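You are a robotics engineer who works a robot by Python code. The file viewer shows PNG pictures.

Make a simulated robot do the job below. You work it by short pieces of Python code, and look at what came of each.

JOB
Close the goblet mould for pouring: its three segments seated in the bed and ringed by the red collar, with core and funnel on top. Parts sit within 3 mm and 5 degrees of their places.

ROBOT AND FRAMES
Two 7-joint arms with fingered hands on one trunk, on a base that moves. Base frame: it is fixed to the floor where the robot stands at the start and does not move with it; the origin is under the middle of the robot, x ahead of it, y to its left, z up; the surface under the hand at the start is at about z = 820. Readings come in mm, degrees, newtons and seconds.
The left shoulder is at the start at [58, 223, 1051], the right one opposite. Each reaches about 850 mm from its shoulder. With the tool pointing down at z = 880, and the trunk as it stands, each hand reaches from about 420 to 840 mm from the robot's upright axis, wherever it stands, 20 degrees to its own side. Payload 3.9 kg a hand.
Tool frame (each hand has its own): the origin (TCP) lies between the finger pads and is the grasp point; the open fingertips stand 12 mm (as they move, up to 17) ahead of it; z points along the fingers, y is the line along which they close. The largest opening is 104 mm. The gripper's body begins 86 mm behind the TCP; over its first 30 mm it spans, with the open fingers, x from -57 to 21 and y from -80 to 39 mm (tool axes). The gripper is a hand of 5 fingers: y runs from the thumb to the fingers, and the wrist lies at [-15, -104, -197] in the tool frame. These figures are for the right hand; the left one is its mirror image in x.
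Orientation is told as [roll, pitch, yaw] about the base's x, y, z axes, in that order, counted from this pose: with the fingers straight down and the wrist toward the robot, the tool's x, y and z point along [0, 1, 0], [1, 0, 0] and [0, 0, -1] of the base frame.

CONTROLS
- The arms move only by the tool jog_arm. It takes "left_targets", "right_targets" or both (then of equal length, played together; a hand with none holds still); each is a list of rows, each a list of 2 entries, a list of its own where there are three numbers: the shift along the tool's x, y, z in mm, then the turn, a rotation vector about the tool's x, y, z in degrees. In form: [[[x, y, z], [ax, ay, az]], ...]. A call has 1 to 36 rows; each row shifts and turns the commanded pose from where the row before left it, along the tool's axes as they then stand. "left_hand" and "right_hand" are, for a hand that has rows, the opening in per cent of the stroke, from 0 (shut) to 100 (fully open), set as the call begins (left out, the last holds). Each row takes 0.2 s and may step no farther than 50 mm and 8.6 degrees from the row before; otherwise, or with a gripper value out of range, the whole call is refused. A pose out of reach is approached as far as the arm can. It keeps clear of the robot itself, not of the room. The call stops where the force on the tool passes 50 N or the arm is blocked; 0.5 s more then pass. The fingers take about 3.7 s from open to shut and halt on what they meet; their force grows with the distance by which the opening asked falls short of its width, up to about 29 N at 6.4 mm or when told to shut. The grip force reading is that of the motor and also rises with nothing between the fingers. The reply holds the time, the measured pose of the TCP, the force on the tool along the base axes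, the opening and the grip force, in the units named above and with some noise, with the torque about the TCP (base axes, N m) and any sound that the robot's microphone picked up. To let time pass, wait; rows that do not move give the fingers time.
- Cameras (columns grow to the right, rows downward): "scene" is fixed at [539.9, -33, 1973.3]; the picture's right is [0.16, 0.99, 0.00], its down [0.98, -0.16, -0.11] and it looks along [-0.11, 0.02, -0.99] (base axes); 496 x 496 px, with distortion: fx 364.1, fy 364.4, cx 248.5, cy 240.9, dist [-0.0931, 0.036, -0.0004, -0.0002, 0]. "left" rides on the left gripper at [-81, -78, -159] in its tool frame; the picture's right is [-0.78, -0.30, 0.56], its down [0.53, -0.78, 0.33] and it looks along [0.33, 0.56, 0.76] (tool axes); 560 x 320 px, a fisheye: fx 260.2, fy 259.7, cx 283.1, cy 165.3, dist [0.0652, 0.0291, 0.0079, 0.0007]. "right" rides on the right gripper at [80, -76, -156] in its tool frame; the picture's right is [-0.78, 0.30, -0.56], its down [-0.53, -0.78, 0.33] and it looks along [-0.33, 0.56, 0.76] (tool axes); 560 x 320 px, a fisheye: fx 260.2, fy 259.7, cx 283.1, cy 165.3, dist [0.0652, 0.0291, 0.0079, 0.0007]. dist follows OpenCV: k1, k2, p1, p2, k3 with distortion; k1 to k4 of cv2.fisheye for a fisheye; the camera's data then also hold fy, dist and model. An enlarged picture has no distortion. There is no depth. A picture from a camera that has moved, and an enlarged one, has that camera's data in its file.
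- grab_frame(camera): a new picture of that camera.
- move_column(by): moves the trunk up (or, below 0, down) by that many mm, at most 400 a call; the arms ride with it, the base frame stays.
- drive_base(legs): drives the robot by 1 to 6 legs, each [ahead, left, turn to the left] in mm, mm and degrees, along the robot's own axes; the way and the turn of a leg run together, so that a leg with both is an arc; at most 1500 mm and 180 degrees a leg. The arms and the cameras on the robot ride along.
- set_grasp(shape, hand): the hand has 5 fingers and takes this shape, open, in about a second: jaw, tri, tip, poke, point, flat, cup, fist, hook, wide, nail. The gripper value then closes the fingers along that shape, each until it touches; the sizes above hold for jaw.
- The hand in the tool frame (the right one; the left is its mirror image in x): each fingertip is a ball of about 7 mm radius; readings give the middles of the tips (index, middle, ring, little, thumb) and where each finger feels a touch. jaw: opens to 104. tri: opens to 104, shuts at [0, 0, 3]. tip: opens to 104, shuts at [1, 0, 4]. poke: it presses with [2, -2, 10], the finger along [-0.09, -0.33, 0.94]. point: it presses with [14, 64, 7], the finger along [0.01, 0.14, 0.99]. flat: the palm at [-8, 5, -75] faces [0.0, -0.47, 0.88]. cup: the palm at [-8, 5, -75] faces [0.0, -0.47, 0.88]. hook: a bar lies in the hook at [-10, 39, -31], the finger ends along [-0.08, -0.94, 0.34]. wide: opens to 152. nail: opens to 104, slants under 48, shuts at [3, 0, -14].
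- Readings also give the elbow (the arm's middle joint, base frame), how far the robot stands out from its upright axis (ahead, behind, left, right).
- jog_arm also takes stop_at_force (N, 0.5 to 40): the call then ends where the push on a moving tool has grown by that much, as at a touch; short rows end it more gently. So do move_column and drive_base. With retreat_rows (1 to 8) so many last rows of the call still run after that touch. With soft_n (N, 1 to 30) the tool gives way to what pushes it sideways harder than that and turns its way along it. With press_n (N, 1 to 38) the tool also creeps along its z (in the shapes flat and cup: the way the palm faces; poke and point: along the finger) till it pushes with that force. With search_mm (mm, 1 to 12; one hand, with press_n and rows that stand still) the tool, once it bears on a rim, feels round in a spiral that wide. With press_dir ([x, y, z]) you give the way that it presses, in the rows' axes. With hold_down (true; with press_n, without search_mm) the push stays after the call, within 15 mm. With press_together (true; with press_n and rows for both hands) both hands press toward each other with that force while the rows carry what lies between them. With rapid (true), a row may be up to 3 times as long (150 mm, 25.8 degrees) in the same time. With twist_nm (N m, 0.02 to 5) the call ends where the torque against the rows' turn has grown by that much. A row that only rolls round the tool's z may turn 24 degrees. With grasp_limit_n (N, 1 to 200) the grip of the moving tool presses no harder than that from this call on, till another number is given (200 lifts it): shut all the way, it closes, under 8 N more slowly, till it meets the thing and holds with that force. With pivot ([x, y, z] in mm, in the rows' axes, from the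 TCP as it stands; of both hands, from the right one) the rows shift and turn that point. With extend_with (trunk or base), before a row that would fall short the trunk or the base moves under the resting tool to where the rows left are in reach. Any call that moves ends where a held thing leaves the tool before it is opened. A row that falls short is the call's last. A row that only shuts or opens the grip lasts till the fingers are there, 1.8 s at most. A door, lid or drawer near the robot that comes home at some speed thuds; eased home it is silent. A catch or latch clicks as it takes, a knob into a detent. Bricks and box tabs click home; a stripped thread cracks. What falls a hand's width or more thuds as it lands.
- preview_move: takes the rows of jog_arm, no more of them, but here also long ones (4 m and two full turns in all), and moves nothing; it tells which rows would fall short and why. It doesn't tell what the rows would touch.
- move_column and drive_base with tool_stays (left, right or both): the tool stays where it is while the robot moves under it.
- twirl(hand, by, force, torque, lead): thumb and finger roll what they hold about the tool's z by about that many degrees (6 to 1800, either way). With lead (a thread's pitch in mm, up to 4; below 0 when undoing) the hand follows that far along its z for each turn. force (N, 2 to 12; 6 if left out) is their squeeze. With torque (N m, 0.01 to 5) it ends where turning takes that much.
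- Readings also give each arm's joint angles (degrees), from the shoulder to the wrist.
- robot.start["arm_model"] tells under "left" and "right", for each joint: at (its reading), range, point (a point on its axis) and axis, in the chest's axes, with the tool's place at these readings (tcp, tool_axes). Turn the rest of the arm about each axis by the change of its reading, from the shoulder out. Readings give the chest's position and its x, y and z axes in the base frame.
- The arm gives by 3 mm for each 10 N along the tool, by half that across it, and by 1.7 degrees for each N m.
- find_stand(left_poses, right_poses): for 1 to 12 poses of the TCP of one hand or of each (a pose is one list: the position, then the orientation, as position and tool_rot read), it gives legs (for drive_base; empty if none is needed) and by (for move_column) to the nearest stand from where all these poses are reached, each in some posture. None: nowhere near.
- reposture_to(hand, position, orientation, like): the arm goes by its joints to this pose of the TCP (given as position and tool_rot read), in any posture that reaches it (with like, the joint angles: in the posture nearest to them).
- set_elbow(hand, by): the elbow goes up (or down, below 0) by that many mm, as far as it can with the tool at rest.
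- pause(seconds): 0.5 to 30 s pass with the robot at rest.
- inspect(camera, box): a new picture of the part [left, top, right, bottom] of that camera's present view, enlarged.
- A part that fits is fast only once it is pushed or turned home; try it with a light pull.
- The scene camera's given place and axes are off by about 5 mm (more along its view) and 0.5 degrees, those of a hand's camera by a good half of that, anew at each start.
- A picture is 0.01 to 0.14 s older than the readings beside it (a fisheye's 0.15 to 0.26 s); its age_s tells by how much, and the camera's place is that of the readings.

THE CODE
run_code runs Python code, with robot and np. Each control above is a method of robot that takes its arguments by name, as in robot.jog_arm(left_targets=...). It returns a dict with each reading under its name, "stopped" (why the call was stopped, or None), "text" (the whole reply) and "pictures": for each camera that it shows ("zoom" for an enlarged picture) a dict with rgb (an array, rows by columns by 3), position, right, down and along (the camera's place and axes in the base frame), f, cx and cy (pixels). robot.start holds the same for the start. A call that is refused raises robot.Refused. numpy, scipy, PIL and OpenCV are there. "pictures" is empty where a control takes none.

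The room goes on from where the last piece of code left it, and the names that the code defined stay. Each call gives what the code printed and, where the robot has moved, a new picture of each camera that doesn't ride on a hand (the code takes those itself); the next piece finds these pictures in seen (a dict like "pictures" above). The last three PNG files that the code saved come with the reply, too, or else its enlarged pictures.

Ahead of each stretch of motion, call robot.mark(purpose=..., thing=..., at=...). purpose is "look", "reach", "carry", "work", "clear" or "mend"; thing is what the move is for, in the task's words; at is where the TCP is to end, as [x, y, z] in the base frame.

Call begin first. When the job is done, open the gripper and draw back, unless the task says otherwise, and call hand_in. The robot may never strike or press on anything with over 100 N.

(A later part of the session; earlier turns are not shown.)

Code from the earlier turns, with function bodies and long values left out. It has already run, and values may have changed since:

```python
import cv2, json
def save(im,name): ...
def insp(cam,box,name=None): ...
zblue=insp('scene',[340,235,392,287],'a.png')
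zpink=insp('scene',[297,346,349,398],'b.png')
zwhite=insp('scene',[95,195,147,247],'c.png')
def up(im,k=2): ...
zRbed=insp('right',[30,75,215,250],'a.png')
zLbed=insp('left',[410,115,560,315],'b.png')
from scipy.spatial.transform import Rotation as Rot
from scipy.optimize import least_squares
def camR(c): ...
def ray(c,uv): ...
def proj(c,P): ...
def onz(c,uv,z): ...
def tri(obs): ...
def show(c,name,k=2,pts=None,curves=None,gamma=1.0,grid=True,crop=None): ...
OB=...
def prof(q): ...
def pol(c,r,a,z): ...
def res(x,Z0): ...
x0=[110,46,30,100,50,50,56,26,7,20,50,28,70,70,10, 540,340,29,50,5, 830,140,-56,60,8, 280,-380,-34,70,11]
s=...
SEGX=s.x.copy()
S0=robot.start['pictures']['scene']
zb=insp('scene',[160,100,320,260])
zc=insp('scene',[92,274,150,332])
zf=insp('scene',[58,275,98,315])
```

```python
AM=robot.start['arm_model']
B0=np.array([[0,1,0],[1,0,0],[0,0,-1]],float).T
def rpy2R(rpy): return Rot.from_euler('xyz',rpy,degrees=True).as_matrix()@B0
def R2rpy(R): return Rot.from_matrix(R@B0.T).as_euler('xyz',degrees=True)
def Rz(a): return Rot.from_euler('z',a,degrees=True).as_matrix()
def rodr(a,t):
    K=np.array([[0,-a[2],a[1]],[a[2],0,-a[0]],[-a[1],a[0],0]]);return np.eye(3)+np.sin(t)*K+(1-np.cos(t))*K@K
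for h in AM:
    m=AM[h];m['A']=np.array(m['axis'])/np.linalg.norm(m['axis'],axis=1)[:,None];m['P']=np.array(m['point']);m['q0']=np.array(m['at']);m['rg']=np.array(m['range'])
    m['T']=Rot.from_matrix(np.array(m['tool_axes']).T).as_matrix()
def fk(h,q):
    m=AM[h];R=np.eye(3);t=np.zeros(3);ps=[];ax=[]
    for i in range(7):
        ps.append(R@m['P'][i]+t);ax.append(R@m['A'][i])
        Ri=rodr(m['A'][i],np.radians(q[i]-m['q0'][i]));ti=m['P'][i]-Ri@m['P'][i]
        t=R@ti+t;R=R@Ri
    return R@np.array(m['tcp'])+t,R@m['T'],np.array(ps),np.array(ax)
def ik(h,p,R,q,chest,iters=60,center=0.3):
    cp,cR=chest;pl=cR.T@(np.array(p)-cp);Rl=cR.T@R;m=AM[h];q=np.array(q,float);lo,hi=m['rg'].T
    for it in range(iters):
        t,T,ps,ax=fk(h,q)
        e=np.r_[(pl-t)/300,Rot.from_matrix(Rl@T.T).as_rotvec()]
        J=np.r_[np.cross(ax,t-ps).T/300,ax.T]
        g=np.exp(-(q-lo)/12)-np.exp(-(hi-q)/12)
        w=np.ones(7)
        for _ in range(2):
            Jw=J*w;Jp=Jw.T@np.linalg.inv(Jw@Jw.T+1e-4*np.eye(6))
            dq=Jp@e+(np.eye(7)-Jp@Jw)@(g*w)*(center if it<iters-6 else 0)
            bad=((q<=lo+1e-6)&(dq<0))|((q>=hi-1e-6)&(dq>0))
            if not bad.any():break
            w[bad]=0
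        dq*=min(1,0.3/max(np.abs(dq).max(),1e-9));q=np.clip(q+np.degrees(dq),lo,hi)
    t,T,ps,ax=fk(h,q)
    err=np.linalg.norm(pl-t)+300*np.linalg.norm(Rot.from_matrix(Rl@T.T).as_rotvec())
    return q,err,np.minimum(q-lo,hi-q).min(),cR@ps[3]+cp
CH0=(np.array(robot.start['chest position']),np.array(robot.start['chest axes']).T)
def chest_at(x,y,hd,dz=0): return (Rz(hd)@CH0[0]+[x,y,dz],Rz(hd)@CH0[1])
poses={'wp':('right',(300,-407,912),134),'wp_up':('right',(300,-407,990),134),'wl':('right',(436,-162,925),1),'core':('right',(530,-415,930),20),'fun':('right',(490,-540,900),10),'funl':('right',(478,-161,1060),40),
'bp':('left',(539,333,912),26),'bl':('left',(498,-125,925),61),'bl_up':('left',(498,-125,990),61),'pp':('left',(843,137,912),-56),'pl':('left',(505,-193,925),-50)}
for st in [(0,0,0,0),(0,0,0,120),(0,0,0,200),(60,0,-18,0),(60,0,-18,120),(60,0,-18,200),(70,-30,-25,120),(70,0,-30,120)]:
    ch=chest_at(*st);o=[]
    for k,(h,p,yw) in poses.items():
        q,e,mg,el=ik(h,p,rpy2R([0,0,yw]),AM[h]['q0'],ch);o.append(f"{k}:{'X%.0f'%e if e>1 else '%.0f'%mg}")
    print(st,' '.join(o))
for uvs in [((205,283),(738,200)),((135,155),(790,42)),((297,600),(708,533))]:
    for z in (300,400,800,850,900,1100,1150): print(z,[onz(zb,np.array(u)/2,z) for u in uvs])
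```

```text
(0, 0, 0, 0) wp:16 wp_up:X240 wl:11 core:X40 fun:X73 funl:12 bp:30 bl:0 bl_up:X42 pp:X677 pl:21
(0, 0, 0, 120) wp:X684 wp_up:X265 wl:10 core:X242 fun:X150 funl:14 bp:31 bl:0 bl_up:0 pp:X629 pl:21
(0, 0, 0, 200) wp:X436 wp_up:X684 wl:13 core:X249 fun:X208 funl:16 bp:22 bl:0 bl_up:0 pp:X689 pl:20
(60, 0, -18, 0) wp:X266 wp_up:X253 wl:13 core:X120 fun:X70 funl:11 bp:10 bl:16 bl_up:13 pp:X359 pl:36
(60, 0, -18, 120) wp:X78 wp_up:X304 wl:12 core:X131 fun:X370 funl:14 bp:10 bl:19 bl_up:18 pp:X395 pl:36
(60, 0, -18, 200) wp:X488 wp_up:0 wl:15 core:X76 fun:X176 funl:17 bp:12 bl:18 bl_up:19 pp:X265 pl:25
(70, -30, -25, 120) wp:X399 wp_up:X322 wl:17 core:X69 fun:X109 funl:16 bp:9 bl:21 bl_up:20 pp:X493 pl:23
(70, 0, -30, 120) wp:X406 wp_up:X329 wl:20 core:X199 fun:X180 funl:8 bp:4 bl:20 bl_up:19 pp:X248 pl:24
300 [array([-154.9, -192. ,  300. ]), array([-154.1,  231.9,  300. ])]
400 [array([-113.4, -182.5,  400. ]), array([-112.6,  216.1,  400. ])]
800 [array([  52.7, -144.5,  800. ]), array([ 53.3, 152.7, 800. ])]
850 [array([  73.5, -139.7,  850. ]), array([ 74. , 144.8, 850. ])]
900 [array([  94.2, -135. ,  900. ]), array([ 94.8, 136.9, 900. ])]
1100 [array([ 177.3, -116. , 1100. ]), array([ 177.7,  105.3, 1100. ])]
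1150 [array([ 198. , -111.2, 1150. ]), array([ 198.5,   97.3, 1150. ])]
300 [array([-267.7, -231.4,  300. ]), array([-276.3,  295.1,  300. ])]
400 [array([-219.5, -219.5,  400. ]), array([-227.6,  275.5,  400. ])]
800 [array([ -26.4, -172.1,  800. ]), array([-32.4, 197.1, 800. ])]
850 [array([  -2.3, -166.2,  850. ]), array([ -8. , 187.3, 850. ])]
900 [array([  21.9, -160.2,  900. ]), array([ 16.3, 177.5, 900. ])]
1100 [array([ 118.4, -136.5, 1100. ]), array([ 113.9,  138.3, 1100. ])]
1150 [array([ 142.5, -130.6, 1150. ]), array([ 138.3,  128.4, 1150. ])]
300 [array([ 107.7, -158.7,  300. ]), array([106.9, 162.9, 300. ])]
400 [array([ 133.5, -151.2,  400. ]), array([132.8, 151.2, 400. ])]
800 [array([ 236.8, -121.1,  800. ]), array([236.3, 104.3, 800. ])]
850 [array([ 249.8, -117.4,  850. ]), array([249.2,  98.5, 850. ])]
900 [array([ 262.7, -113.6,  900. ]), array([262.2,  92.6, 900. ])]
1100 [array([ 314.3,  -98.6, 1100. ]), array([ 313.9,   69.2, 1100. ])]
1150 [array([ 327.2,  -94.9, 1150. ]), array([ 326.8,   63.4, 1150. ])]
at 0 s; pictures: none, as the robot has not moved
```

```python
def ik(h,p,R,q,chest,wc=2e-3):
    cp,cR=chest;pl=cR.T@(np.array(p)-cp);Rl=cR.T@R;m=AM[h];lo,hi=m['rg'].T;q=np.clip(np.array(q,float),lo+.1,hi-.1)
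    def f(q):
        t,T,ps,ax=fk(h,q)
        return np.r_[(t-pl)/300,Rot.from_matrix(T@Rl.T).as_rotvec(),wc*(np.exp(-(q-lo)/20)+np.exp(-(hi-q)/20))]
    def J(q):
        t,T,ps,ax=fk(h,q)
        return np.r_[np.radians(np.r_[np.cross(ax,t-ps).T/300,ax.T]),np.diag(wc/20*(-np.exp(-(q-lo)/20)+np.exp(-(hi-q)/20)))]
    s=least_squares(f,q,J,bounds=(lo,hi),max_nfev=60)
    q=s.x;t,T,ps,ax=fk(h,q)
    return q,300*np.linalg.norm(s.fun[:6]),np.minimum(q-lo,hi-q).min(),cR@ps[3]+cp
import time;t0=time.time()
for st in [(0,0,0,0),(0,0,0,120),(0,0,0,200),(60,0,-18,0),(60,0,-18,120),(60,0,-18,200),(90,0,-18,60),(90,-30,-25,120),(70,0,-30,120)]:
    ch=chest_at(*st);o=[]
    for k,(h,p,yw) in poses.items():
        q,e,mg,el=ik(h,p,rpy2R([0,0,yw]),AM[h]['q0'],ch);o.append(f"{k}:{'X%.0f'%e if e>1 else '%.0f'%mg}")
    print(st,' '.join(o))
print(time.time()-t0)
for k,(h,p,yw) in poses.items():
    print(k,ik(h,p,rpy2R([0,0,yw]),AM[h]['q0'],CH0))
```

```text
(0, 0, 0, 0) wp:X250 wp_up:X225 wl:11 core:X27 fun:X51 funl:12 bp:29 bl:0 bl_up:X2 pp:X174 pl:21
(0, 0, 0, 120) wp:13 wp_up:11 wl:10 core:X19 fun:X40 funl:15 bp:32 bl:0 bl_up:0 pp:X165 pl:21
(0, 0, 0, 200) wp:X376 wp_up:14 wl:14 core:X13 fun:X34 funl:17 bp:23 bl:0 bl_up:0 pp:X165 pl:20
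(60, 0, -18, 0) wp:X255 wp_up:X231 wl:13 core:X26 fun:X48 funl:12 bp:10 bl:16 bl_up:14 pp:X119 pl:36
(60, 0, -18, 120) wp:5 wp_up:X274 wl:12 core:X18 fun:X37 funl:15 bp:10 bl:17 bl_up:17 pp:X107 pl:36
(60, 0, -18, 200) wp:X376 wp_up:5 wl:16 core:X12 fun:X32 funl:19 bp:12 bl:18 bl_up:18 pp:X102 pl:26
(90, 0, -18, 60) wp:7 wp_up:X226 wl:5 core:X18 fun:X41 funl:17 bp:3 bl:17 bl_up:17 pp:X99 pl:31
(90, -30, -25, 120) wp:X307 wp_up:X260 wl:13 core:X4 fun:X24 funl:20 bp:5 bl:19 bl_up:20 pp:X96 pl:20
(70, 0, -30, 120) wp:X347 wp_up:X305 wl:20 core:X29 fun:X46 funl:8 bp:4 bl:19 bl_up:19 pp:X94 pl:24
1.9011073112487793
wp (array([  71.8,   30.8,   21.2,  144. ,   -0.8,  115. , -172. ]), np.float64(249.65685752775929), np.float64(1.4210854715202004e-14), array([ 312. , -397.4,  937.8]))
wp_up (array([  76.3,   32.1,   17.1,  134.4,   -2.6,  115. , -172. ]), np.float64(224.94484572280476), np.float64(1.4210854715202004e-14), array([ 317.2, -402.6,  959.9]))
wl (array([ 112. ,   53.1,  -87.6,  133.4, -112.5,   87. , -100.3]), np.float64(0.0038345881661692375), np.float64(10.600101491396089), array([ 265.3, -473.5, 1097.4]))
core (array([ 121.5,   77.1, -102.3,  100.5,  -90. ,   61.2, -172. ]), np.float64(27.330311782865866), np.float64(2.842170943040401e-14), array([ 144.6, -538.6, 1081.2]))
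fun (array([   8.1,   98.7,    0.7,   98.8,  -90. ,   50.6, -172. ]), np.float64(50.734274485112465), np.float64(3.3867308957269415e-10), array([  79.1, -547.3, 1100.2]))
funl (array([ 114. ,   51.1,  -68.9,  107.2,  -83.5,   82.7, -159.8]), np.float64(0.0015412634973863627), np.float64(12.197221689863795), array([ 269.1, -467. , 1112.4]))
bp (array([ 104.6,   63.5,  -85.4,  110.3, -120. ,   86.3, -108.1]), np.float64(0.007947645085308085), np.float64(28.687288212658984), array([ 220.7,  506.9, 1066.7]))
bl (array([ 119.3,  -23. , -103.5,   55. ,  -89.6,  109.9,  -48. ]), np.float64(0.014965955259920774), np.float64(0.00022034278981664102), array([ 336. ,   76.6, 1145.6]))
bl_up (array([124.6, -23. , -98.3,  50.8, -89.7, 115. , -53.4]), np.float64(2.342016901682387), np.float64(2.7533531010703882e-12), array([ 325.2,   76.3, 1172.4]))
pp (array([ 112.4,   21. , -113.7,   61.2,  -90. ,   32.2, -172. ]), np.float64(174.26271317734137), np.float64(1.288736939386581e-08), array([ 364. ,  322.8, 1112.4]))
pl (array([ 112.3,   -2.1,  -93. ,   78.2,  -97.6,   57.8, -144.1]), np.float64(0.0007587001311129112), np.float64(20.94472015491507), array([ 376.6,  190.8, 1121.6]))
at 0 s; pictures: none, as the robot has not moved
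```

```python
def seeds():
    for arm in ([100,50,-70,100],[60,40,-20,100],[120,60,-100,90]):
        for w in ([-100,80,-110],[80,-80,70],[80,80,110],[-100,-80,-70],[0,80,150],[0,80,-150],[150,-80,0],[-150,-80,0]): yield arm+w
def allik(h,p,R,ch):
    best={}
    for s0 in seeds():
        q,e,mg,el=ik(h,p,R,s0,ch)
        if e<1:
            k=('A' + ('-' if q[6]<0 else '+')) if q[5]>0 else ('B'+('-' if q[4]<0 else '+'))
            if k not in best or best[k][0]<mg: best[k]=(mg,q,el)
    return best
poses.update({'core':('right',(530,-415,930),-10),'fun':('right',(490,-540,900),-25),'funl':('right',(478,-161,1060),10),'wp2':('right',(300,-407,912),-46),'wl2':('right',(436,-162,925),181)})
for st in [(0,0,0,0),(70,0,-18,100)]:
    ch=chest_at(*st);print(st)
    for k,(h,p,yw) in poses.items():
        b=allik(h,p,rpy2R([0,0,yw]),ch)
        for kk,v in sorted(b.items()): print('  ',k,kk,'%.0f'%v[0],v[1].round(0),v[2].round(0))
```

```text
(0, 0, 0, 0)
   wp A+ 3 [ 127.   87. -109.  105.  -50.  112.   75.] [  94. -550. 1063.]
   wp B+ 17 [   3.  110.    1.  106.  140.  -98. -120.] [  91. -531. 1162.]
   wp B- 15 [ 133.   -8.  114.  106. -141.  -96.  146.] [ 336. -195. 1222.]
   wp_up A+ 10 [  7. 118.   3. 101. -31. 105.  60.] [  84. -513. 1203.]
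   wp_up B+ 10 [   7.  118.    2.  101.  149. -105. -121.] [  84. -511. 1207.]
   wp_up B- 10 [ 141.   -9.  111.  101. -149. -105.  149.] [ 306. -189. 1262.]
   wl A- 11 [ 131.   51. -108.  133. -109.   75.  -96.] [ 249. -468. 1158.]
   wl B+ 11 [ 123.   53. -100.  133.   70.  -80.   82.] [ 256. -472. 1133.]
   core A+ 6 [ 87. -17.  61. 104. 132. 102. 120.] [ 371. -146.  991.]
   core A- 33 [ 119.   76.  -99.  104. -107.   70. -139.] [ 152. -536. 1081.]
   core B+ 40 [112.  76. -90. 104.  72. -71.  40.] [ 154. -537. 1071.]
   core B- 7 [  85.  -16.   58.  104.  -45. -104.  -59.] [ 370. -152.  980.]
   fun A+ 20 [ 89.  -3.  70.  99. 132.  93. 120.] [ 381. -224.  996.]
   fun A- 37 [   2.  106.    2.   99. -101.   52. -135.] [  90. -538. 1138.]
   fun B+ 45 [ 92.  87. -74.  99.  68. -69.  39.] [  92. -550. 1052.]
   fun B- 15 [  80.    0.   62.   99.  -39. -100.  -53.] [ 370. -244.  953.]
   funl A- 31 [ 137.   49.  -96.  113.  -89.   80. -124.] [ 242. -457. 1190.]
   funl B+ 31 [133.  49. -90. 113.  89. -83.  56.] [ 251. -457. 1176.]
   bp A+ 4 [ 65. -19.  32. 110. 138. 106. 156.] [326. 128. 887.]
   bp A- 34 [ 117.   63. -101.  110. -117.   81. -105.] [ 216.  506. 1097.]
   bp B+ 34 [116.  63. -99. 110.  63. -81.  75.] [ 217.  506. 1094.]
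   bp B- 5 [  63.  -15.   27.  110.  -38. -110.  -20.] [324. 149. 873.]
   bl A- 0 [ 119.  -23. -103.   55.  -90.  110.  -48.] [ 336.   77. 1146.]
   bl B+ 0 [ 119.  -23. -103.   55.   90. -110.  132.] [ 336.   77. 1146.]
   pl A+ 0 [ 150.  -23. -145.   78.   -1.   21.  169.] [ 261.   84. 1268.]
   pl A- 21 [ 112.   -2.  -93.   78.  -98.   58. -144.] [ 377.  191. 1122.]
   pl B+ 21 [110.  -2. -90.  78.  80. -60.  35.] [ 379.  191. 1109.]
   wl2 A+ 13 [ 129.   26. -123.   84.  -35.  102.   46.] [ 327. -350. 1189.]
   wl2 B+ 11 [ 126.   27. -117.   84.  142. -104. -131.] [ 331. -358. 1173.]
(70, 0, -18, 100)
   wp A+ 21 [ 112.   67. -113.  107.  -55.   94.   64.] [  99. -555. 1174.]
   wp A- 6 [130. -17. 138. 107.  42.  80. -29.] [ 348. -240. 1301.]
   wp B+ 21 [ 111.   67. -112.  107.  124.  -94. -116.] [  99. -555. 1171.]
   wp B- 5 [ 129.  -18.  135.  107. -136.  -82.  149.] [ 352. -233. 1292.]
   wp_up A+ 14 [ 127.   67. -118.  107.  -47.  101.   67.] [  92. -551. 1210.]
   wp_up B+ 14 [ 126.   67. -116.  107.  133. -101. -113.] [  92. -552. 1208.]
   wp_up B- 4 [ 139.  -19.  134.  107. -143.  -89.  152.] [ 323. -217. 1341.]
   wl A- 10 [ 136.   18. -133.  134. -130.   51.  -66.] [ 278. -394. 1328.]
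   wl B+ 10 [ 103.   33. -100.  134.   49.  -79.   88.] [ 276. -474. 1163.]
   core A+ 1 [ 56. -22.  33. 106. 160. 104. 138.] [ 312. -193.  950.]
   core A- 38 [ 107.   58. -104.  106. -116.   55. -129.] [ 155. -543. 1172.]
   core B+ 38 [ 99.  58. -94. 106.  62. -59.  48.] [ 153. -544. 1148.]
   fun A+ 5 [ 65. -18.  55. 100. 152.  92. 130.] [ 337. -234.  981.]
   fun A- 41 [ 104.   68. -106.   99. -118.   51. -130.] [  96. -556. 1157.]
   fun B+ 45 [ 93.  69. -91.  99.  60. -56.  48.] [  92. -556. 1134.]
   funl A- 22 [ 144.   29. -117.  122.  -94.   50. -111.] [ 218. -435. 1350.]
   funl B+ 22 [121.  34. -92. 122.  77. -72.  65.] [ 255. -471. 1253.]
   bp A+ 6 [ 61. -17.  68. 137. 144. 100. 130.] [410.  39. 958.]
   bp A- 7 [  50.  107.  -59.  137. -133.   66.  -86.] [ 249.  510. 1219.]
   bp B+ 7 [ 69. 105. -74. 137.  47. -71.  89.] [ 241.  516. 1189.]
   bp B- 7 [  53.  -14.   61.  137.  -31. -105.  -42.] [393.  66. 923.]
   bl A- 18 [ 122.   -5. -120.   91.  -75.   96.  -15.] [ 469.   56. 1265.]
   bl B+ 8 [ 122.   -5. -120.   91.  105.  -95.  164.] [ 467.   55. 1267.]
   bl_up A- 18 [ 132.   -5. -119.   91.  -67.   97.  -21.] [ 446.   65. 1317.]
   bl_up B+ 14 [ 134.   -6. -122.   91.  115.  -95.  158.] [ 438.   61. 1325.]
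   pp A+ 38 [ 97.  41. -95.  40. -59.  57. 132.] [ 503.  301. 1138.]
   pp B+ 38 [ 96.  41. -92.  40. 118. -58. -48.] [ 503.  302. 1134.]
   pl A- 34 [  95.   21.  -90.  110. -127.   71. -117.] [ 521.  191. 1125.]
   pl B+ 34 [ 99.  21. -94. 110.  54. -68.  66.] [ 522.  190. 1144.]
   wl2 A+ 20 [ 113.    9. -114.   85.  -45.   95.   47.] [ 349. -359. 1220.]
   wl2 B+ 19 [ 111.   10. -111.   85.  132.  -96. -131.] [ 350. -364. 1210.]
at 0 s; pictures: none, as the robot has not moved
```

```python
def tiles(cam):
    if cam=='scene': bx=[[x,y,x+130,y+130] for x in (0,95,190,280) for y in (185,300)]
    else: bx=[[x,y,x+160,y+160] for x in (0,133,267,400) for y in (0,160)]
    return [insp(cam,b) for b in bx]
GX0,GX1,GY0,GY1=100,1100,-860,480
gx,gy=np.meshgrid(np.arange(GX0,GX1,1.),np.arange(GY0,GY1,1.),indexing='ij')
def ortho(ts,z=820,cal=lambda c:c):
    out=np.zeros(gx.shape+(3,),np.float32);W=np.zeros(gx.shape,np.float32)
    P=np.stack([gx,gy,np.full_like(gx,z)],-1)
    for c in ts:
        c=cal(c);Q=(P-c['position'])@camR(c);n=c['rgb'].shape[0]
        zz=np.maximum(Q[...,2],1e-3);u=(Q[...,0]/zz*c['f']+c['cx']).astype(np.float32);v=(Q[...,1]/zz*c['f']+c['cy']).astype(np.float32)
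        w=np.clip(np.minimum(np.minimum(u,n-1-u),np.minimum(v,n-1-v)),0,60)*(Q[...,2]>1)*c['f']**2/1e6
        im=cv2.remap(c['rgb'],np.clip(u,-5,n+5),np.clip(v,-5,n+5),cv2.INTER_LINEAR).astype(np.float32)
        out+=im*w[...,None].astype(np.float32);W+=w.astype(np.float32)
    return out/np.maximum(W,1e-6)[...,None]
TS=tiles('scene');VIEWS=[]
VIEWS.append(dict(cam='left',t=tiles('left'),r=robot.start));VIEWS.append(dict(cam='right',t=tiles('right'),r=robot.start))
OS=ortho(TS);OL=ortho(VIEWS[0]['t']);OR=ortho(VIEWS[1]['t'])
save(OS.astype(np.uint8),'a.png');save(OL.astype(np.uint8),'b.png');save(OR.astype(np.uint8),'c.png')
hL0=insp('scene',[240,230,323,313]);hR0=insp('scene',[65,200,148,283])
```

```text
at 0 s; pictures: a.png, b.png, c.png
```

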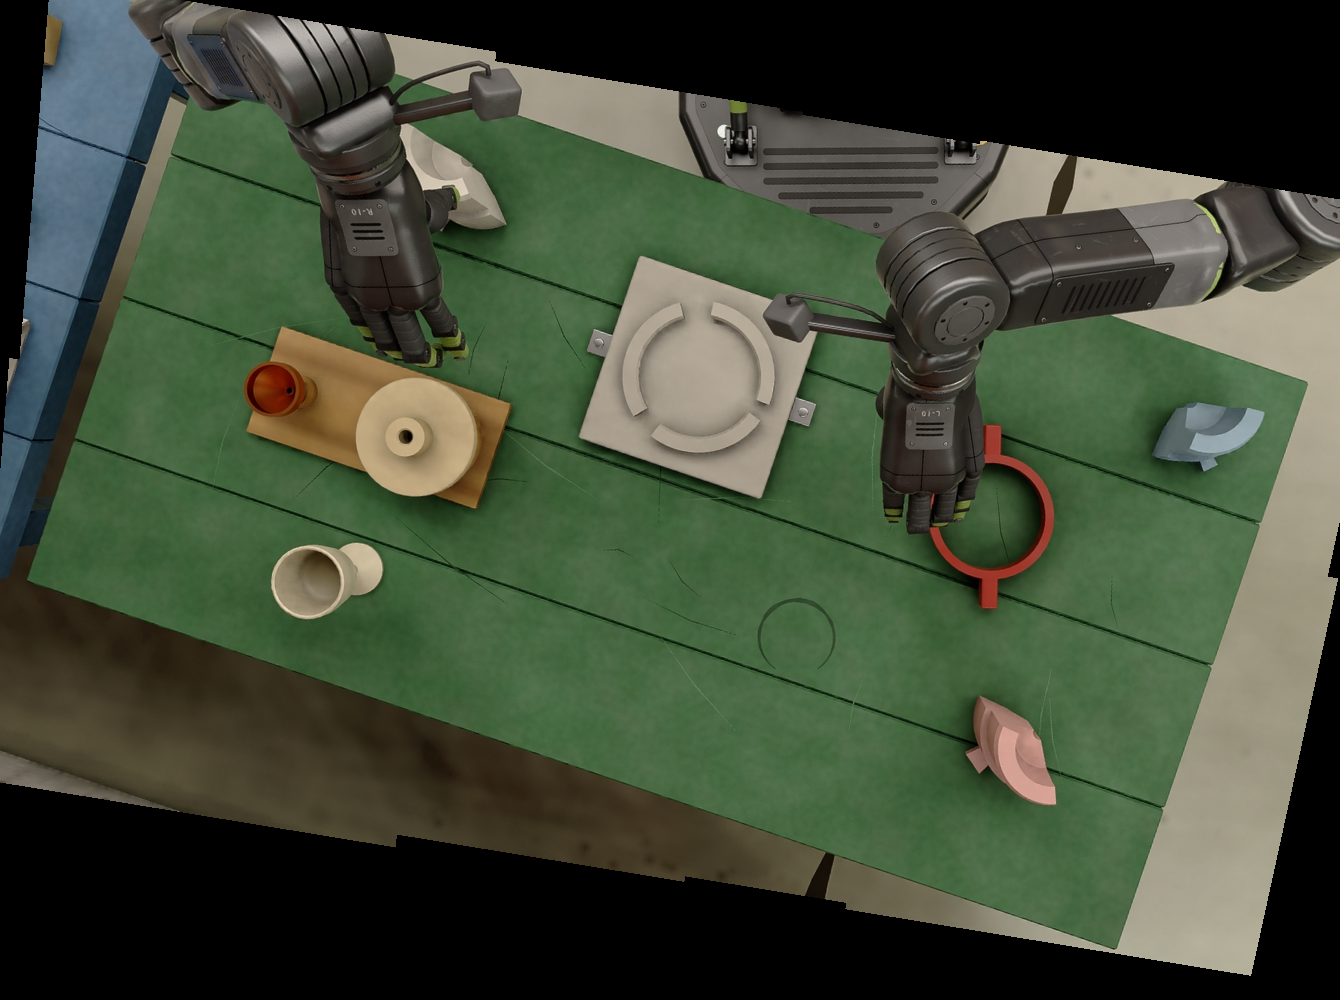

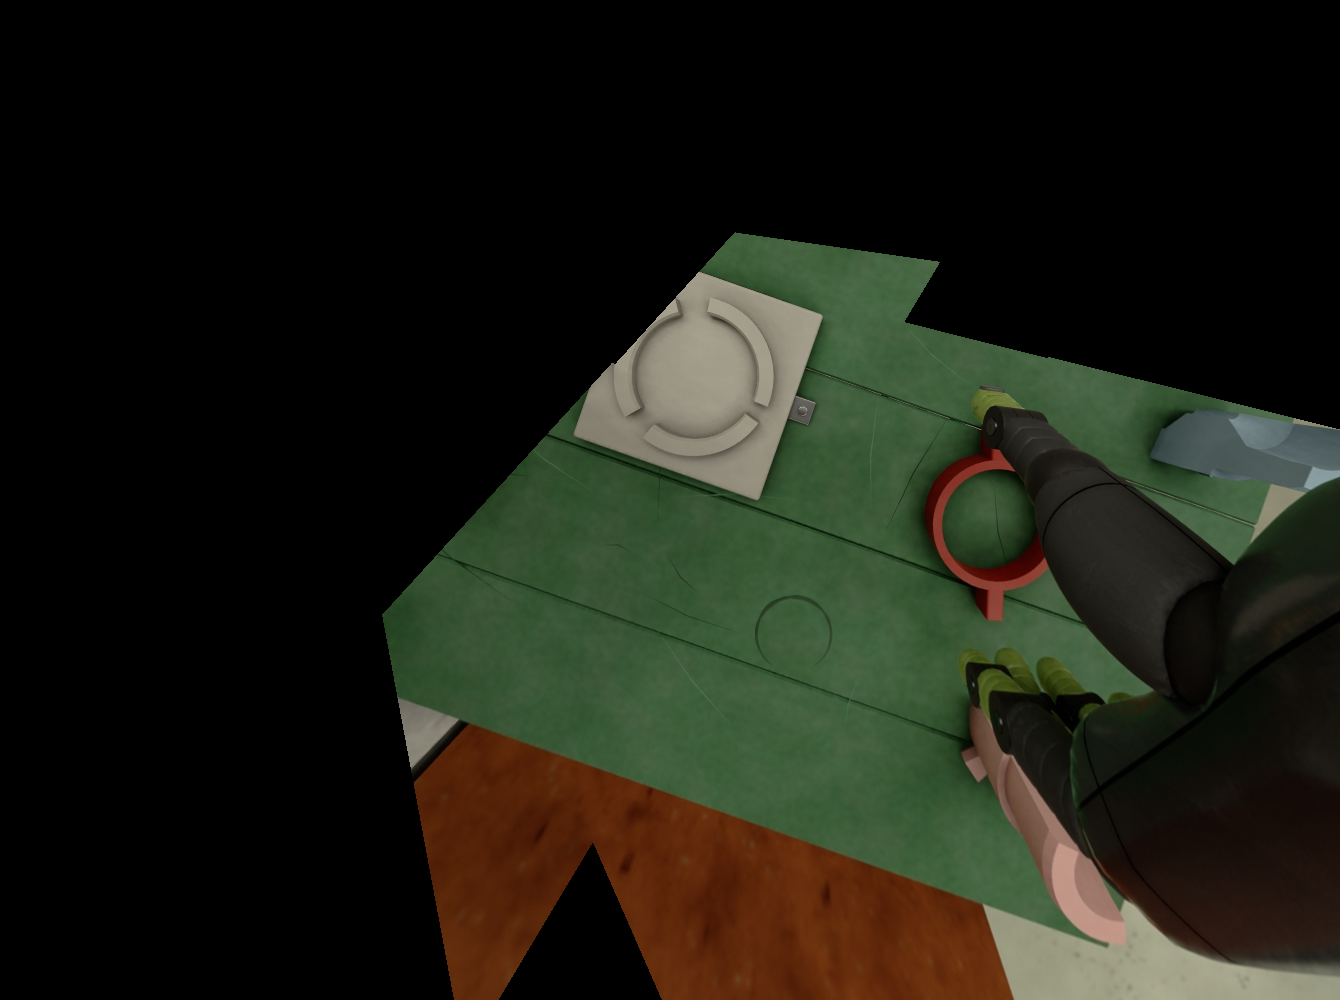

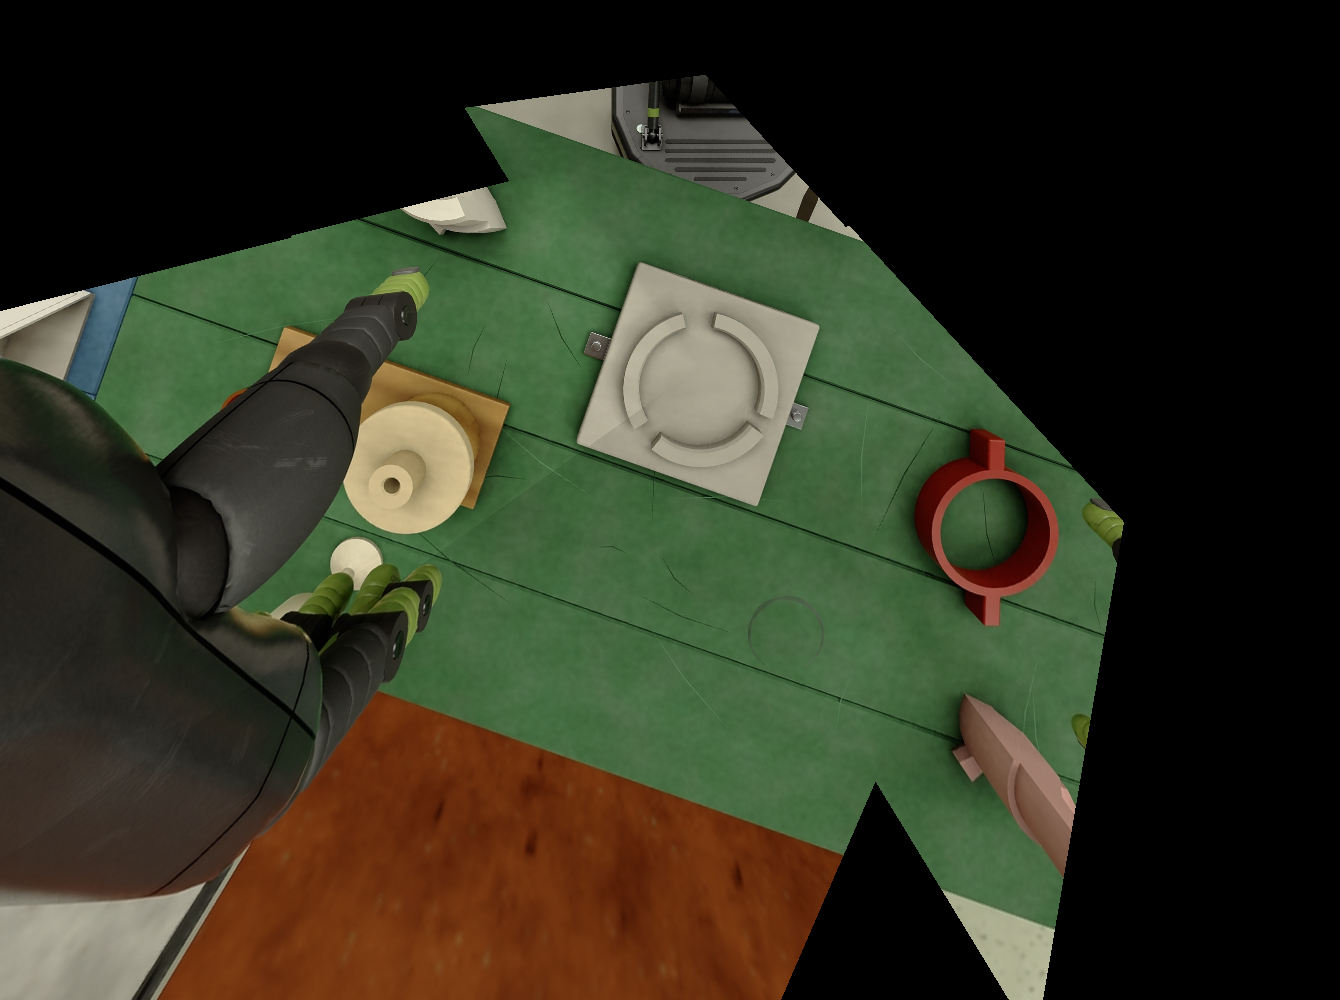

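```python
CAL={'scene':np.zeros(6),'left':np.zeros(6),'right':np.zeros(6)};ZT=820.
def applycal(c,d):
    R=camR(c);U,_,V=np.linalg.svd(R);R=U@V
    R2=R@Rot.from_rotvec(np.radians(d[3:])).as_matrix();o=dict(c);o['position']=np.array(c['position'])+R@d[:3];o['right'],o['down'],o['along']=R2.T;return o
def feat(O):
    g=O[...,1];m=((g>O[...,0]*1.25)&(g>O[...,2]*1.25)&(g>55)&(O[...,2]>0.45*g)).astype(np.uint8)
    m=cv2.erode(m,np.ones((5,5),np.uint8)).astype(np.float32);l=np.log(g+1).astype(np.float32)
    bl=lambda s:cv2.GaussianBlur(l*m,(0,0),s)/np.maximum(cv2.GaussianBlur(m,(0,0),s),1e-3)
    return (np.clip(bl(1.2)-bl(5),-.04,.04)*m).astype(np.float32),m
FS,MS=feat(OS)
def match(v,S=14,h=25):
    F,M=feat(ortho(v['t']));out=[]
    for i in range(h+S,F.shape[0]-h-S,30):
        for j in range(h+S,F.shape[1]-h-S,30):
            if M[i-h:i+h+1,j-h:j+h+1].mean()<.7 or MS[i-h:i+h+1,j-h:j+h+1].mean()<.7: continue
            c=cv2.matchTemplate(FS[i-h-S:i+h+S+1,j-h-S:j+h+S+1],F[i-h:i+h+1,j-h:j+h+1],cv2.TM_CCOEFF_NORMED)
            a,b=np.unravel_index(c.argmax(),c.shape)
            if c[a,b]<.6 or min(a,b)<1 or max(a,b)>2*S-1: continue
            da=.5*(c[a-1,b]-c[a+1,b])/(c[a-1,b]-2*c[a,b]+c[a+1,b]);db=.5*(c[a,b-1]-c[a,b+1])/(c[a,b-1]-2*c[a,b]+c[a,b+1])
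            out.append([GX0+i,GY0+j,820,GX0+i+a-S+da,GY0+j+b-S+db,820])
    o=np.array(out);c=v['t'][0]
    v['dh']=(o[:,:3]-c['position'])@camR(c);v['ds']=(o[:,3:]-TS[0]['position'])@camR(TS[0]);return len(o)
def hit(c,D,z): d=D@camR(c).T;return c['position']+d*((z-c['position'][2])/d[:,2])[:,None]
EXTRA=[]
def ba():
    global ZT
    def f(x,rep=False):
        cs=applycal(TS[0],x[:6]);z=820+x[18];r=[x[:3]/[4,4,7],x[3:6]/.4,x[6:9]/2.2,x[9:12]/.25,x[12:15]/2.2,x[15:18]/.25,[x[18]/5]]
        for k,v in enumerate(VIEWS):
            n=x[19+6*k:25+6*k];d=(x[6:12] if v['cam']=='left' else x[12:18])+n
            e=(hit(applycal(v['t'][0],d),v['dh'],z)-hit(cs,v['ds'],z))[:,:2]
            if rep: print(v['cam'],len(e),'med err %.2f'%np.median(np.linalg.norm(e,axis=1)),np.round(n,2).tolist()); v['n']=n
            e=e.ravel()/.4;r+=[np.sign(e)*np.sqrt(2*np.log1p(e*e/2)+1e-12),n[:3]/.35,n[3:]/.08]
        for g in EXTRA: r.append(g(x))
        return np.concatenate(r)
    x0=np.r_[CAL['scene'],CAL['left'],CAL['right'],ZT-820,np.concatenate([v.get('n',np.zeros(6)) for v in VIEWS])]
    s=least_squares(f,x0);f(s.x,True);sd=np.sqrt(np.diag(np.linalg.inv(s.jac.T@s.jac)))
    for k,n in enumerate(CAL): CAL[n]=s.x[6*k:6*k+6];print(n,CAL[n].round(2).tolist(),'+-',sd[6*k:6*k+6].round(2).tolist())
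    ZT=820+s.x[18];print('table',ZT,sd[18])
print([match(v) for v in VIEWS]);ba()
cs=applycal(S0,CAL['scene'])
for P in ([478,-161,820],[271,-377,820],[502,315,820],[820,171,820]): print(P,onz(cs,proj(S0,P)[0],ZT))
```

```text
[192, 217]
left 192 med err 0.19 [0.07, -0.05, 0.07, -0.01, 0.0, -0.02]
right 217 med err 0.19 [-0.01, -0.03, -0.16, -0.01, -0.01, -0.02]
scene [-1.97, 1.72, 12.66, -0.02, -0.04, 0.42] +- [1.87, 1.81, 5.04, 0.06, 0.06, 0.16]
left [2.93, -1.9, 2.96, -0.09, 0.01, -0.2] +- [1.52, 1.51, 1.56, 0.11, 0.09, 0.14]
right [-0.29, -1.25, -6.15, -0.05, -0.07, -0.22] +- [1.59, 1.62, 1.51, 0.11, 0.09, 0.14]
table 818.0028554604419 2.912218460566852
[478, -161, 820] [ 477.7 -163.1  818. ]
[271, -377, 820] [ 271.  -375.8  818. ]
[502, 315, 820] [504.9 308.1 818. ]
[820, 171, 820] [818.8 163.3 818. ]
at 0 s; pictures: none, as the robot has not moved
```

```python
robot.mark(purpose='reach',thing='white mould segment',at=[300,-406,912])
r=robot.move_column(by=120);print(r['text'])
r=robot.set_grasp(shape='tri',hand='right');print(r['text']);LAST=r
def addview(cam):
    v=dict(cam=cam,t=tiles(cam),r=LAST);n=match(v);print('matches',n);VIEWS.append(v)
addview('left');addview('right');ba()
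R1=robot.grab_frame(camera='right')['pictures']['right']
def tips(r,h): return np.array(r[h+'_position'])+np.array(r[h+'_fingertips'])@rpy2R(r[h+'_tool_rot']).T
z=insp('right',[220,100,420,310]);show(z,'a.png',gamma=.7,pts=proj(applycal(z,CAL['right']),tips(r,'right')))
```

```text
clock: 2.1
left_position: [540.9, 24.4, 1142.8]
left_tool_rot: [0.3, 0.2, 0.1]
left_ft_force: [-0.6, -0.3, -0.2]
left_wrist_torque: [0.01, 0.02, 0.03]
left_grip_width: 103.6
left_grasp_force: 0.2
left_shape: jaw
left_fingertips: [[-6.4, 58.3, 2.8], [10.9, 58.8, 4.0], [27.5, 59.4, 0.6], [42.6, 57.1, -19.5], [0.0, -58.4, 1.2]]
left_joint angles: [108.2, 19.2, -82.3, 87.6, -109.6, 89.9, -112.9]
left_elbow: [325.1, 312.9, 1266.4]
right_position: [409.4, -323.8, 1207.2]
right_tool_rot: [0.0, -0.1, 0.0]
right_ft_force: [0.0, -0.5, -0.5]
right_wrist_torque: [0.02, -0.01, 0.01]
right_grip_width: 103.9
right_grasp_force: 0.1
right_shape: jaw
right_fingertips: [[6.3, 57.6, 3.3], [-11.6, 58.7, 3.3], [-27.9, 58.8, 0.4], [-42.7, 56.4, -19.2], [0.6, -59.1, 1.9]]
right_joint angles: [90.1, 62.7, -38.7, 113.1, -100.2, 110.5, -139.3]
right_elbow: [180.6, -513.4, 1187.3]
trunk travel left (down, up): [-295.0, 97.0]
robot x, y, heading: [-1.7, 2.2, 0.0]
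stands out: [618.0, 371.0, 377.0, 589.0]
chest position: [-17.6, -1.8, 1178.6]
chest axes: [[0.9993, 0.0001, -0.0382], [0.0, 1.0, 0.0015], [0.0382, -0.0015, 0.9993]]
clock: 3.0
left_position: [540.6, 25.4, 1144.2]
left_tool_rot: [0.3, 0.1, 0.1]
left_ft_force: [-0.9, 0.7, -0.4]
left_wrist_torque: [0.01, -0.03, -0.01]
left_grip_width: 103.7
left_grasp_force: 0.0
left_shape: jaw
left_fingertips: [[-6.4, 58.3, 2.8], [10.9, 58.8, 4.0], [27.5, 59.4, 0.6], [42.6, 57.1, -19.5], [0.0, -58.4, 1.2]]
left_joint angles: [108.2, 19.2, -82.3, 87.7, -109.6, 89.9, -112.9]
left_elbow: [323.7, 314.2, 1269.3]
right_position: [409.5, -325.7, 1209.3]
right_tool_rot: [0.0, -0.1, 0.0]
right_ft_force: [0.1, 0.5, 0.6]
right_wrist_torque: [-0.04, -0.01, 0.02]
right_grip_width: 102.3
right_grasp_force: 0.0
right_shape: tri
right_fingertips: [[8.8, 57.9, 2.5], [-8.9, 59.1, 3.4], [-24.5, -7.7, -51.4], [-36.1, -8.4, -53.8], [0.6, -59.1, 1.9]]
right_joint angles: [90.2, 62.7, -38.6, 113.1, -100.1, 110.6, -139.3]
right_elbow: [182.2, -507.8, 1185.5]
trunk travel left (down, up): [-295.0, 97.0]
robot x, y, heading: [-1.7, 2.2, 0.0]
stands out: [617.0, 371.0, 377.0, 589.0]
chest position: [-17.9, -1.8, 1178.7]
chest axes: [[0.9993, 0.0001, -0.0378], [0.0, 1.0, 0.0014], [0.0378, -0.0014, 0.9993]]
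matches 238
matches 262
left 192 med err 0.19 [0.59, -0.34, -0.04, 0.03, 0.01, -0.01]
right 217 med err 0.20 [0.36, 0.14, -0.68, 0.0, 0.04, -0.04]
left 238 med err 0.20 [-0.54, 0.29, 0.14, -0.05, -0.01, -0.01]
right 262 med err 0.21 [-0.35, -0.14, 0.52, -0.01, -0.05, 0.02]
scene [-1.13, 1.79, 4.54, -0.03, -0.04, 0.43] +- [1.62, 1.62, 2.45, 0.04, 0.04, 0.16]
left [2.01, -1.68, 3.64, -0.12, 0.01, -0.2] +- [1.48, 1.49, 1.47, 0.1, 0.08, 0.13]
right [0.48, -0.03, -6.11, -0.07, -0.1, -0.18] +- [1.51, 1.5, 1.48, 0.1, 0.08, 0.13]
table 814.012137824058 1.916256549254798
at 3 s; pictures: scene, a.png
```

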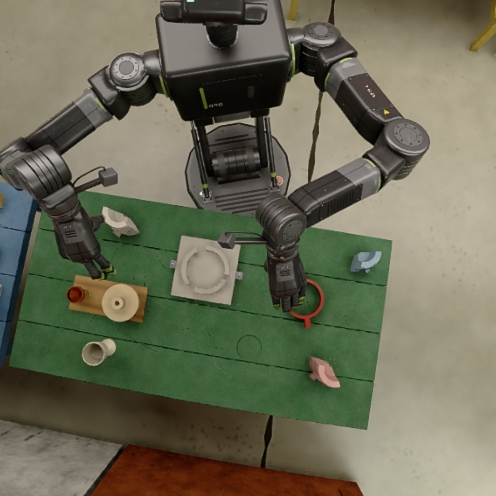

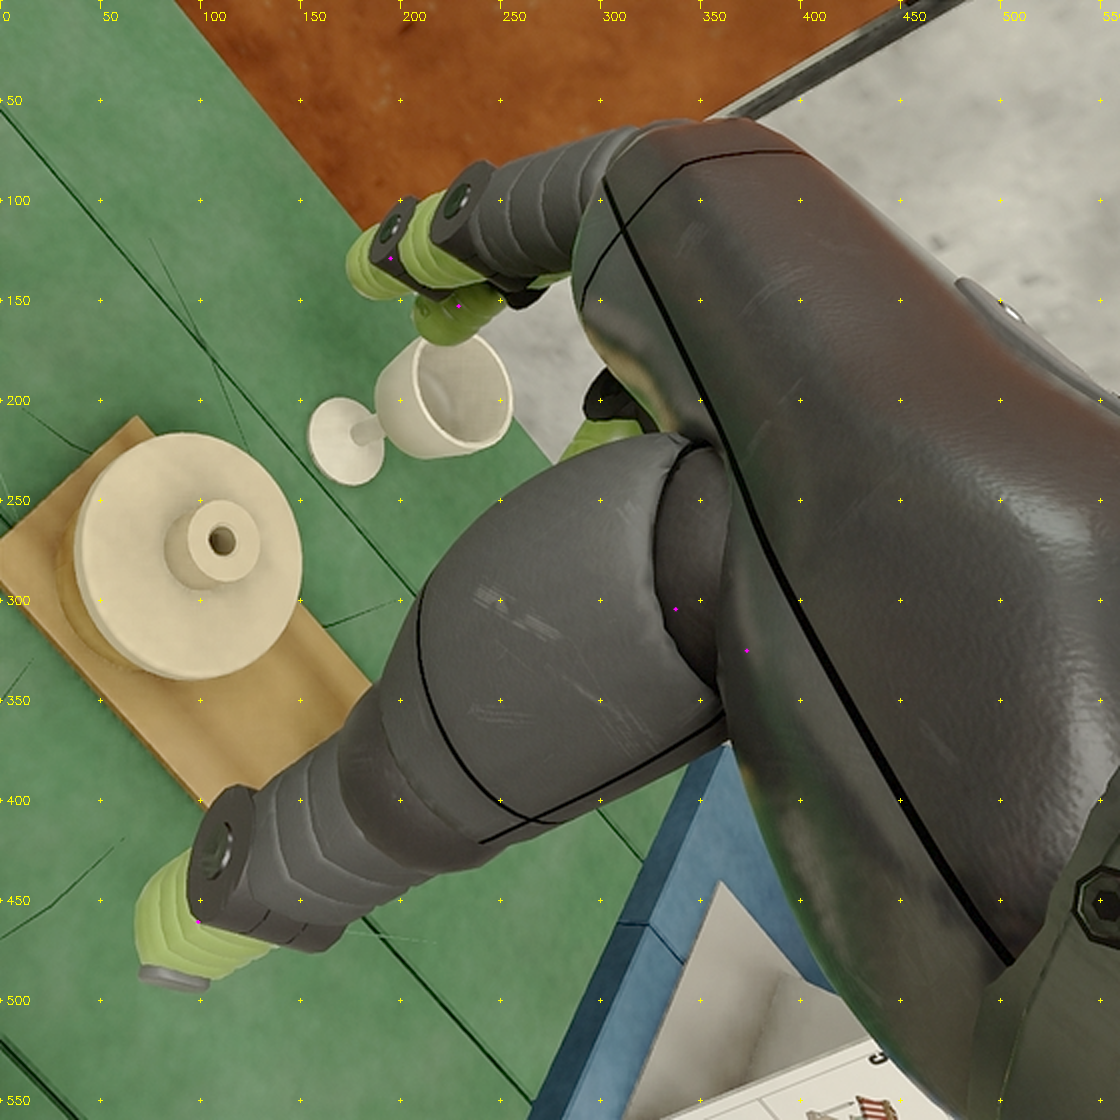

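```python
def inpoly(r,z,poly):
    ins=np.zeros(r.shape,bool);n=len(poly)
    for i in range(n):
        (r1,z1),(r2,z2)=poly[i],poly[(i+1)%n]
        if z1!=z2: ins^=((z1>z)!=(z2>z))&(r<(r2-r1)*(z-z1)/(z2-z1)+r1)
    return ins
def inside(parts,P):
    r=np.hypot(P[...,0],P[...,1]);a=np.degrees(np.arctan2(P[...,1],P[...,0]));o=np.zeros(r.shape,bool)
    for poly,a0,a1,*_ in parts: o|=inpoly(r,P[...,2],poly)&(((a-a0)%360)<=(a1-a0))
    return o
def curves(parts):
    out=[]
    for poly,a0,a1,n,use in parts:
        a=np.radians(np.linspace(a0,a1,n+1))
        for i in use:
            r,z=poly[i];out.append(np.c_[r*np.cos(a),r*np.sin(a),np.full_like(a,z)])
        if a1-a0<359:
            for b in np.radians([a0,a1]):
                for i in range(len(poly)):
                    rz=np.linspace(poly[i],poly[(i+1)%len(poly)],6);out.append(np.c_[rz[:,0]*np.cos(b),rz[:,0]*np.sin(b),rz[:,1]])
    return out
def pR(x): return Rot.from_rotvec(np.radians([x[3],x[4],0])).as_matrix()@Rz(x[5])
def samples(parts):
    C=curves(parts);return np.concatenate([c[1:-1] for c in C]),np.concatenate([c[2:]-c[:-2] for c in C])
def visible(parts,P,x,c,occ=()):
    o=(c['position']-x[:3])@pR(x);d=o-P;d/=np.linalg.norm(d,axis=1)[:,None]
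    Q=P[:,None]+d[:,None]*np.r_[.4,.8,np.arange(1.5,150,1.5)][None,:,None]
    v=~inside(parts,Q).any(1)
    for p2,x2 in occ: v&=~inside(p2,((Q@pR(x).T+x[:3])-x2[:3])@pR(x2)).any(1)
    return v
from scipy.ndimage import map_coordinates
def handmask(c):
    if 'hm' in c: return c['hm']
    im=cv2.GaussianBlur(c['rgb'],(0,0),1.2).astype(float);R,G,B=im[...,0],im[...,1],im[...,2]
    m=((im.max(2)<c.get('dark',62))&(G<1.2*R+3)&(R<1.4*G+3)&(B<1.15*R+2))|((G>1.7*B)&(R>1.35*B)&(G>R))
    m=cv2.morphologyEx(m.astype(np.uint8),cv2.MORPH_OPEN,np.ones((7,7),np.uint8));return cv2.dilate(m,np.ones((11,11),np.uint8))
def findedges(c,Pw,Tw,w_mm,thr=.012):
    uv=proj(c,Pw);t=proj(c,Pw+Tw*.01)-uv;t/=np.linalg.norm(t,axis=1)[:,None]+1e-12;n=np.c_[-t[:,1],t[:,0]]
    sc=c['f']/np.median((Pw-c['position'])@c['along']);w=max(2.,w_mm*sc);s=np.arange(-w,w+.01,.5)
    im=cv2.GaussianBlur(np.log(c['rgb'].astype(np.float32)+25),(0,0),1.1)
    q=uv[:,None]+n[:,None]*s[None,:,None]
    V=np.stack([map_coordinates(im[...,k],[q[...,1],q[...,0]],order=3,mode='nearest') for k in range(3)],-1)
    g=np.linalg.norm(np.gradient(np.exp(V),axis=1),axis=2)*2/np.exp(V).mean((1,2))[:,None]
    k=(g*np.exp(-.5*(s/w/.8)**2)).argmax(1);i=np.arange(len(k))
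    for _ in range(4):
        kk=np.clip(k,1,len(s)-2);k=np.where(g[i,kk+1]>g[i,kk],kk+1,np.where(g[i,kk-1]>g[i,kk],kk-1,kk))
    N=c['rgb'].shape[0];ok=(k>0)&(k<len(s)-1)&(g[i,k]>thr)&(uv.min(1)>w+2)&(uv.max(1)<N-w-3)
    e=uv+n*s[k][:,None];hm=handmask(c);ok&=hm[np.clip(e[:,1],0,N-1).astype(int),np.clip(e[:,0],0,N-1).astype(int)]==0
    return e,n,ok,sc
def fit(model,x,free,cams,ws=(3,2,1.2,.8),occ=(),prior=None,draw=None,quiet=False):
    x=np.array(x,float);free=list(free);x00=x.copy()
    for w in ws:
        parts=model(x[6:]);P,T=samples(parts);R=pR(x);D=[]
        for c in cams:
            e,n,ok,sc=findedges(c,P@R.T+x[:3],T@R.T,w);v=visible(parts,P,x,c,occ);D.append((e,n,ok&v,sc,v))
        def f(y):
            xx=x.copy();xx[free]=y;Pw=samples(model(xx[6:]))[0]@pR(xx).T+xx[:3]
            r=[((proj(c,Pw[ok])-e[ok])*n[ok]).sum(1)/sc for c,(e,n,ok,sc,v) in zip(cams,D) if ok.any()]
            return np.concatenate(r+[(y-x00[free])*(.02 if prior is None else prior)])
        s=least_squares(f,x[free],loss='cauchy',f_scale=w/4);x[free]=s.x
    if not quiet: print('fit',np.round(x,2).tolist(),'n',[int(d[2].sum()) for d in D],'med %.2f'%np.median(np.abs(s.fun)))
    if draw:
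        Pw=samples(model(x[6:]))[0]@pR(x).T+x[:3]
        for c,d,nm in zip(cams,D,draw):
            if nm: show(c,nm,gamma=.75,pts=proj(c,Pw[d[4]]))
    return x
def zoomat(cam,P,size):
    c=S0 if cam=='scene' else robot.grab_frame(camera=cam)['pictures'][cam]
    uv=proj(c,P)[0];h=max(8,size/2*c['f']/np.linalg.norm(np.array(P)-c['position']));H,W=c['rgb'].shape[:2]
    z=insp(cam,[int(max(0,uv[0]-h)),int(max(0,uv[1]-h)),int(min(W,uv[0]+h)),int(min(H,uv[1]+h))]);z['cam']=cam;return z
def C(z,cam=None): return applycal(z,CAL[cam or z['cam']])
SH=SEGX[:15].copy();HS=dict(blue=(49.5,5.8),pink=(59.5,8.8),white=(69.5,11.8))
def segparts(n,q=None):
    P=prof(SH if q is None or len(q)==0 else q[:15]);hs,hk=HS[n] if q is None or len(q)<17 else q[15:17]
    poly=[P[k] for k in ('ti','to','cb','li','lo','fo','fi','sb','st','tr')];rk,zk=P['k'];rf=P['fo'][0]
    return [(poly,-hs,hs,30,[0,1,2,3,4,5,8,9]),([(rf,0),(rk,0),(rk,zk),(rf,zk)],-hk,hk,8,[1,2])]
segm=lambda n:(lambda q:segparts(n,q))
cs=C(S0,'scene')
def conv(P): return onz(cs,proj(S0,[P[0],P[1],820])[0],ZT)
X={};ZS={}
for i,(n,nm) in enumerate(zip(('blue','pink','white'),(None,None,'a.png'))):
    p=conv(SEGX[15+5*i:17+5*i]);a=SEGX[17+5*i];ZS[n]=zoomat('scene',pol(p,30,a,870),200)
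    xx=fit(segm(n),np.r_[p,0,0,a,SH,HS[n]],[0,1,5]+list(range(6,23)),[C(ZS[n])],ws=(1.5,1,.8),draw=[nm]);X[n]=xx[:6]
def bedparts(q):
    ri,rit,ro,h,hc,g0,g1,g2=q;poly=[(ri,0),(ri,h-hc),(rit,h),(ro,h),(ro,0)]
    return [(poly,g0,130-g1,30,[0,1,2,3]),(poly,130+g1,240-g2,30,[0,1,2,3]),(poly,240+g2,360-g0,30,[0,1,2,3])]
zb2=zoomat('scene',[478,-163,835],240);zbR=zoomat('right',[478,-163,835],190);zbL=zoomat('left',[478,-163,835],190)
def CV(z,k): v=VIEWS[k];return applycal(z,CAL[v['cam']]+v['n'])
bedcams=lambda:[C(zb2),CV(zRbed,1),CV(zLbed,0),CV(zbR,3),CV(zbL,2)]
XB=fit(bedparts,[471,-163,824,0,0,181,59.5,61,75,12,4,13,10,7],[0,1,2,5],bedcams(),ws=(5,3,2))
XB=fit(bedparts,XB,[0,1,2,5]+list(range(6,14)),bedcams(),ws=(2,1,.7),draw=[None,'b.png','c.png'])
for k in range(3): print(robot.grab_frame(camera='right')['pictures']['right']['position'])
```

```text
fit [505.85, 311.87, 814.01, 0.0, 0.0, 25.53, 110.07, 49.35, 33.78, 103.61, 52.39, 54.66, 58.31, 30.71, 7.02, 15.31, 49.93, 28.17, 69.7, 73.05, 12.01, 49.49, 6.02] n [228] med 0.01
fit [823.66, 166.31, 814.01, 0.0, 0.0, -56.29, 107.71, 49.35, 33.76, 101.44, 52.46, 51.47, 58.37, 25.87, 7.0, 11.45, 46.97, 28.19, 67.24, 72.84, 8.68, 59.41, 9.0] n [254] med 0.02
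fit [268.99, -379.02, 814.01, 0.0, 0.0, -46.87, 107.55, 49.42, 33.75, 101.03, 52.39, 51.37, 58.32, 25.78, 6.98, 12.91, 47.04, 28.17, 66.81, 73.32, 8.96, 69.48, 12.03] n [222] med 0.02
fit [475.82, -162.16, 827.07, 0.0, 0.0, 180.35, 59.5, 61.0, 75.0, 12.0, 4.0, 13.0, 10.0, 7.0] n [297, 240, 270, 308, 281] med 0.67
fit [476.4, -162.15, 825.78, 0.0, 0.0, 180.09, 60.69, 60.35, 74.73, 13.17, 10.29, 13.37, 9.55, 6.53] n [253, 217, 190, 184, 188] med 0.25
[ 331.  -244.1 1366.7]
[ 331.  -244.1 1366.7]
[ 331.  -244.1 1366.7]
at 3 s; pictures: a.png, b.png, c.png
```

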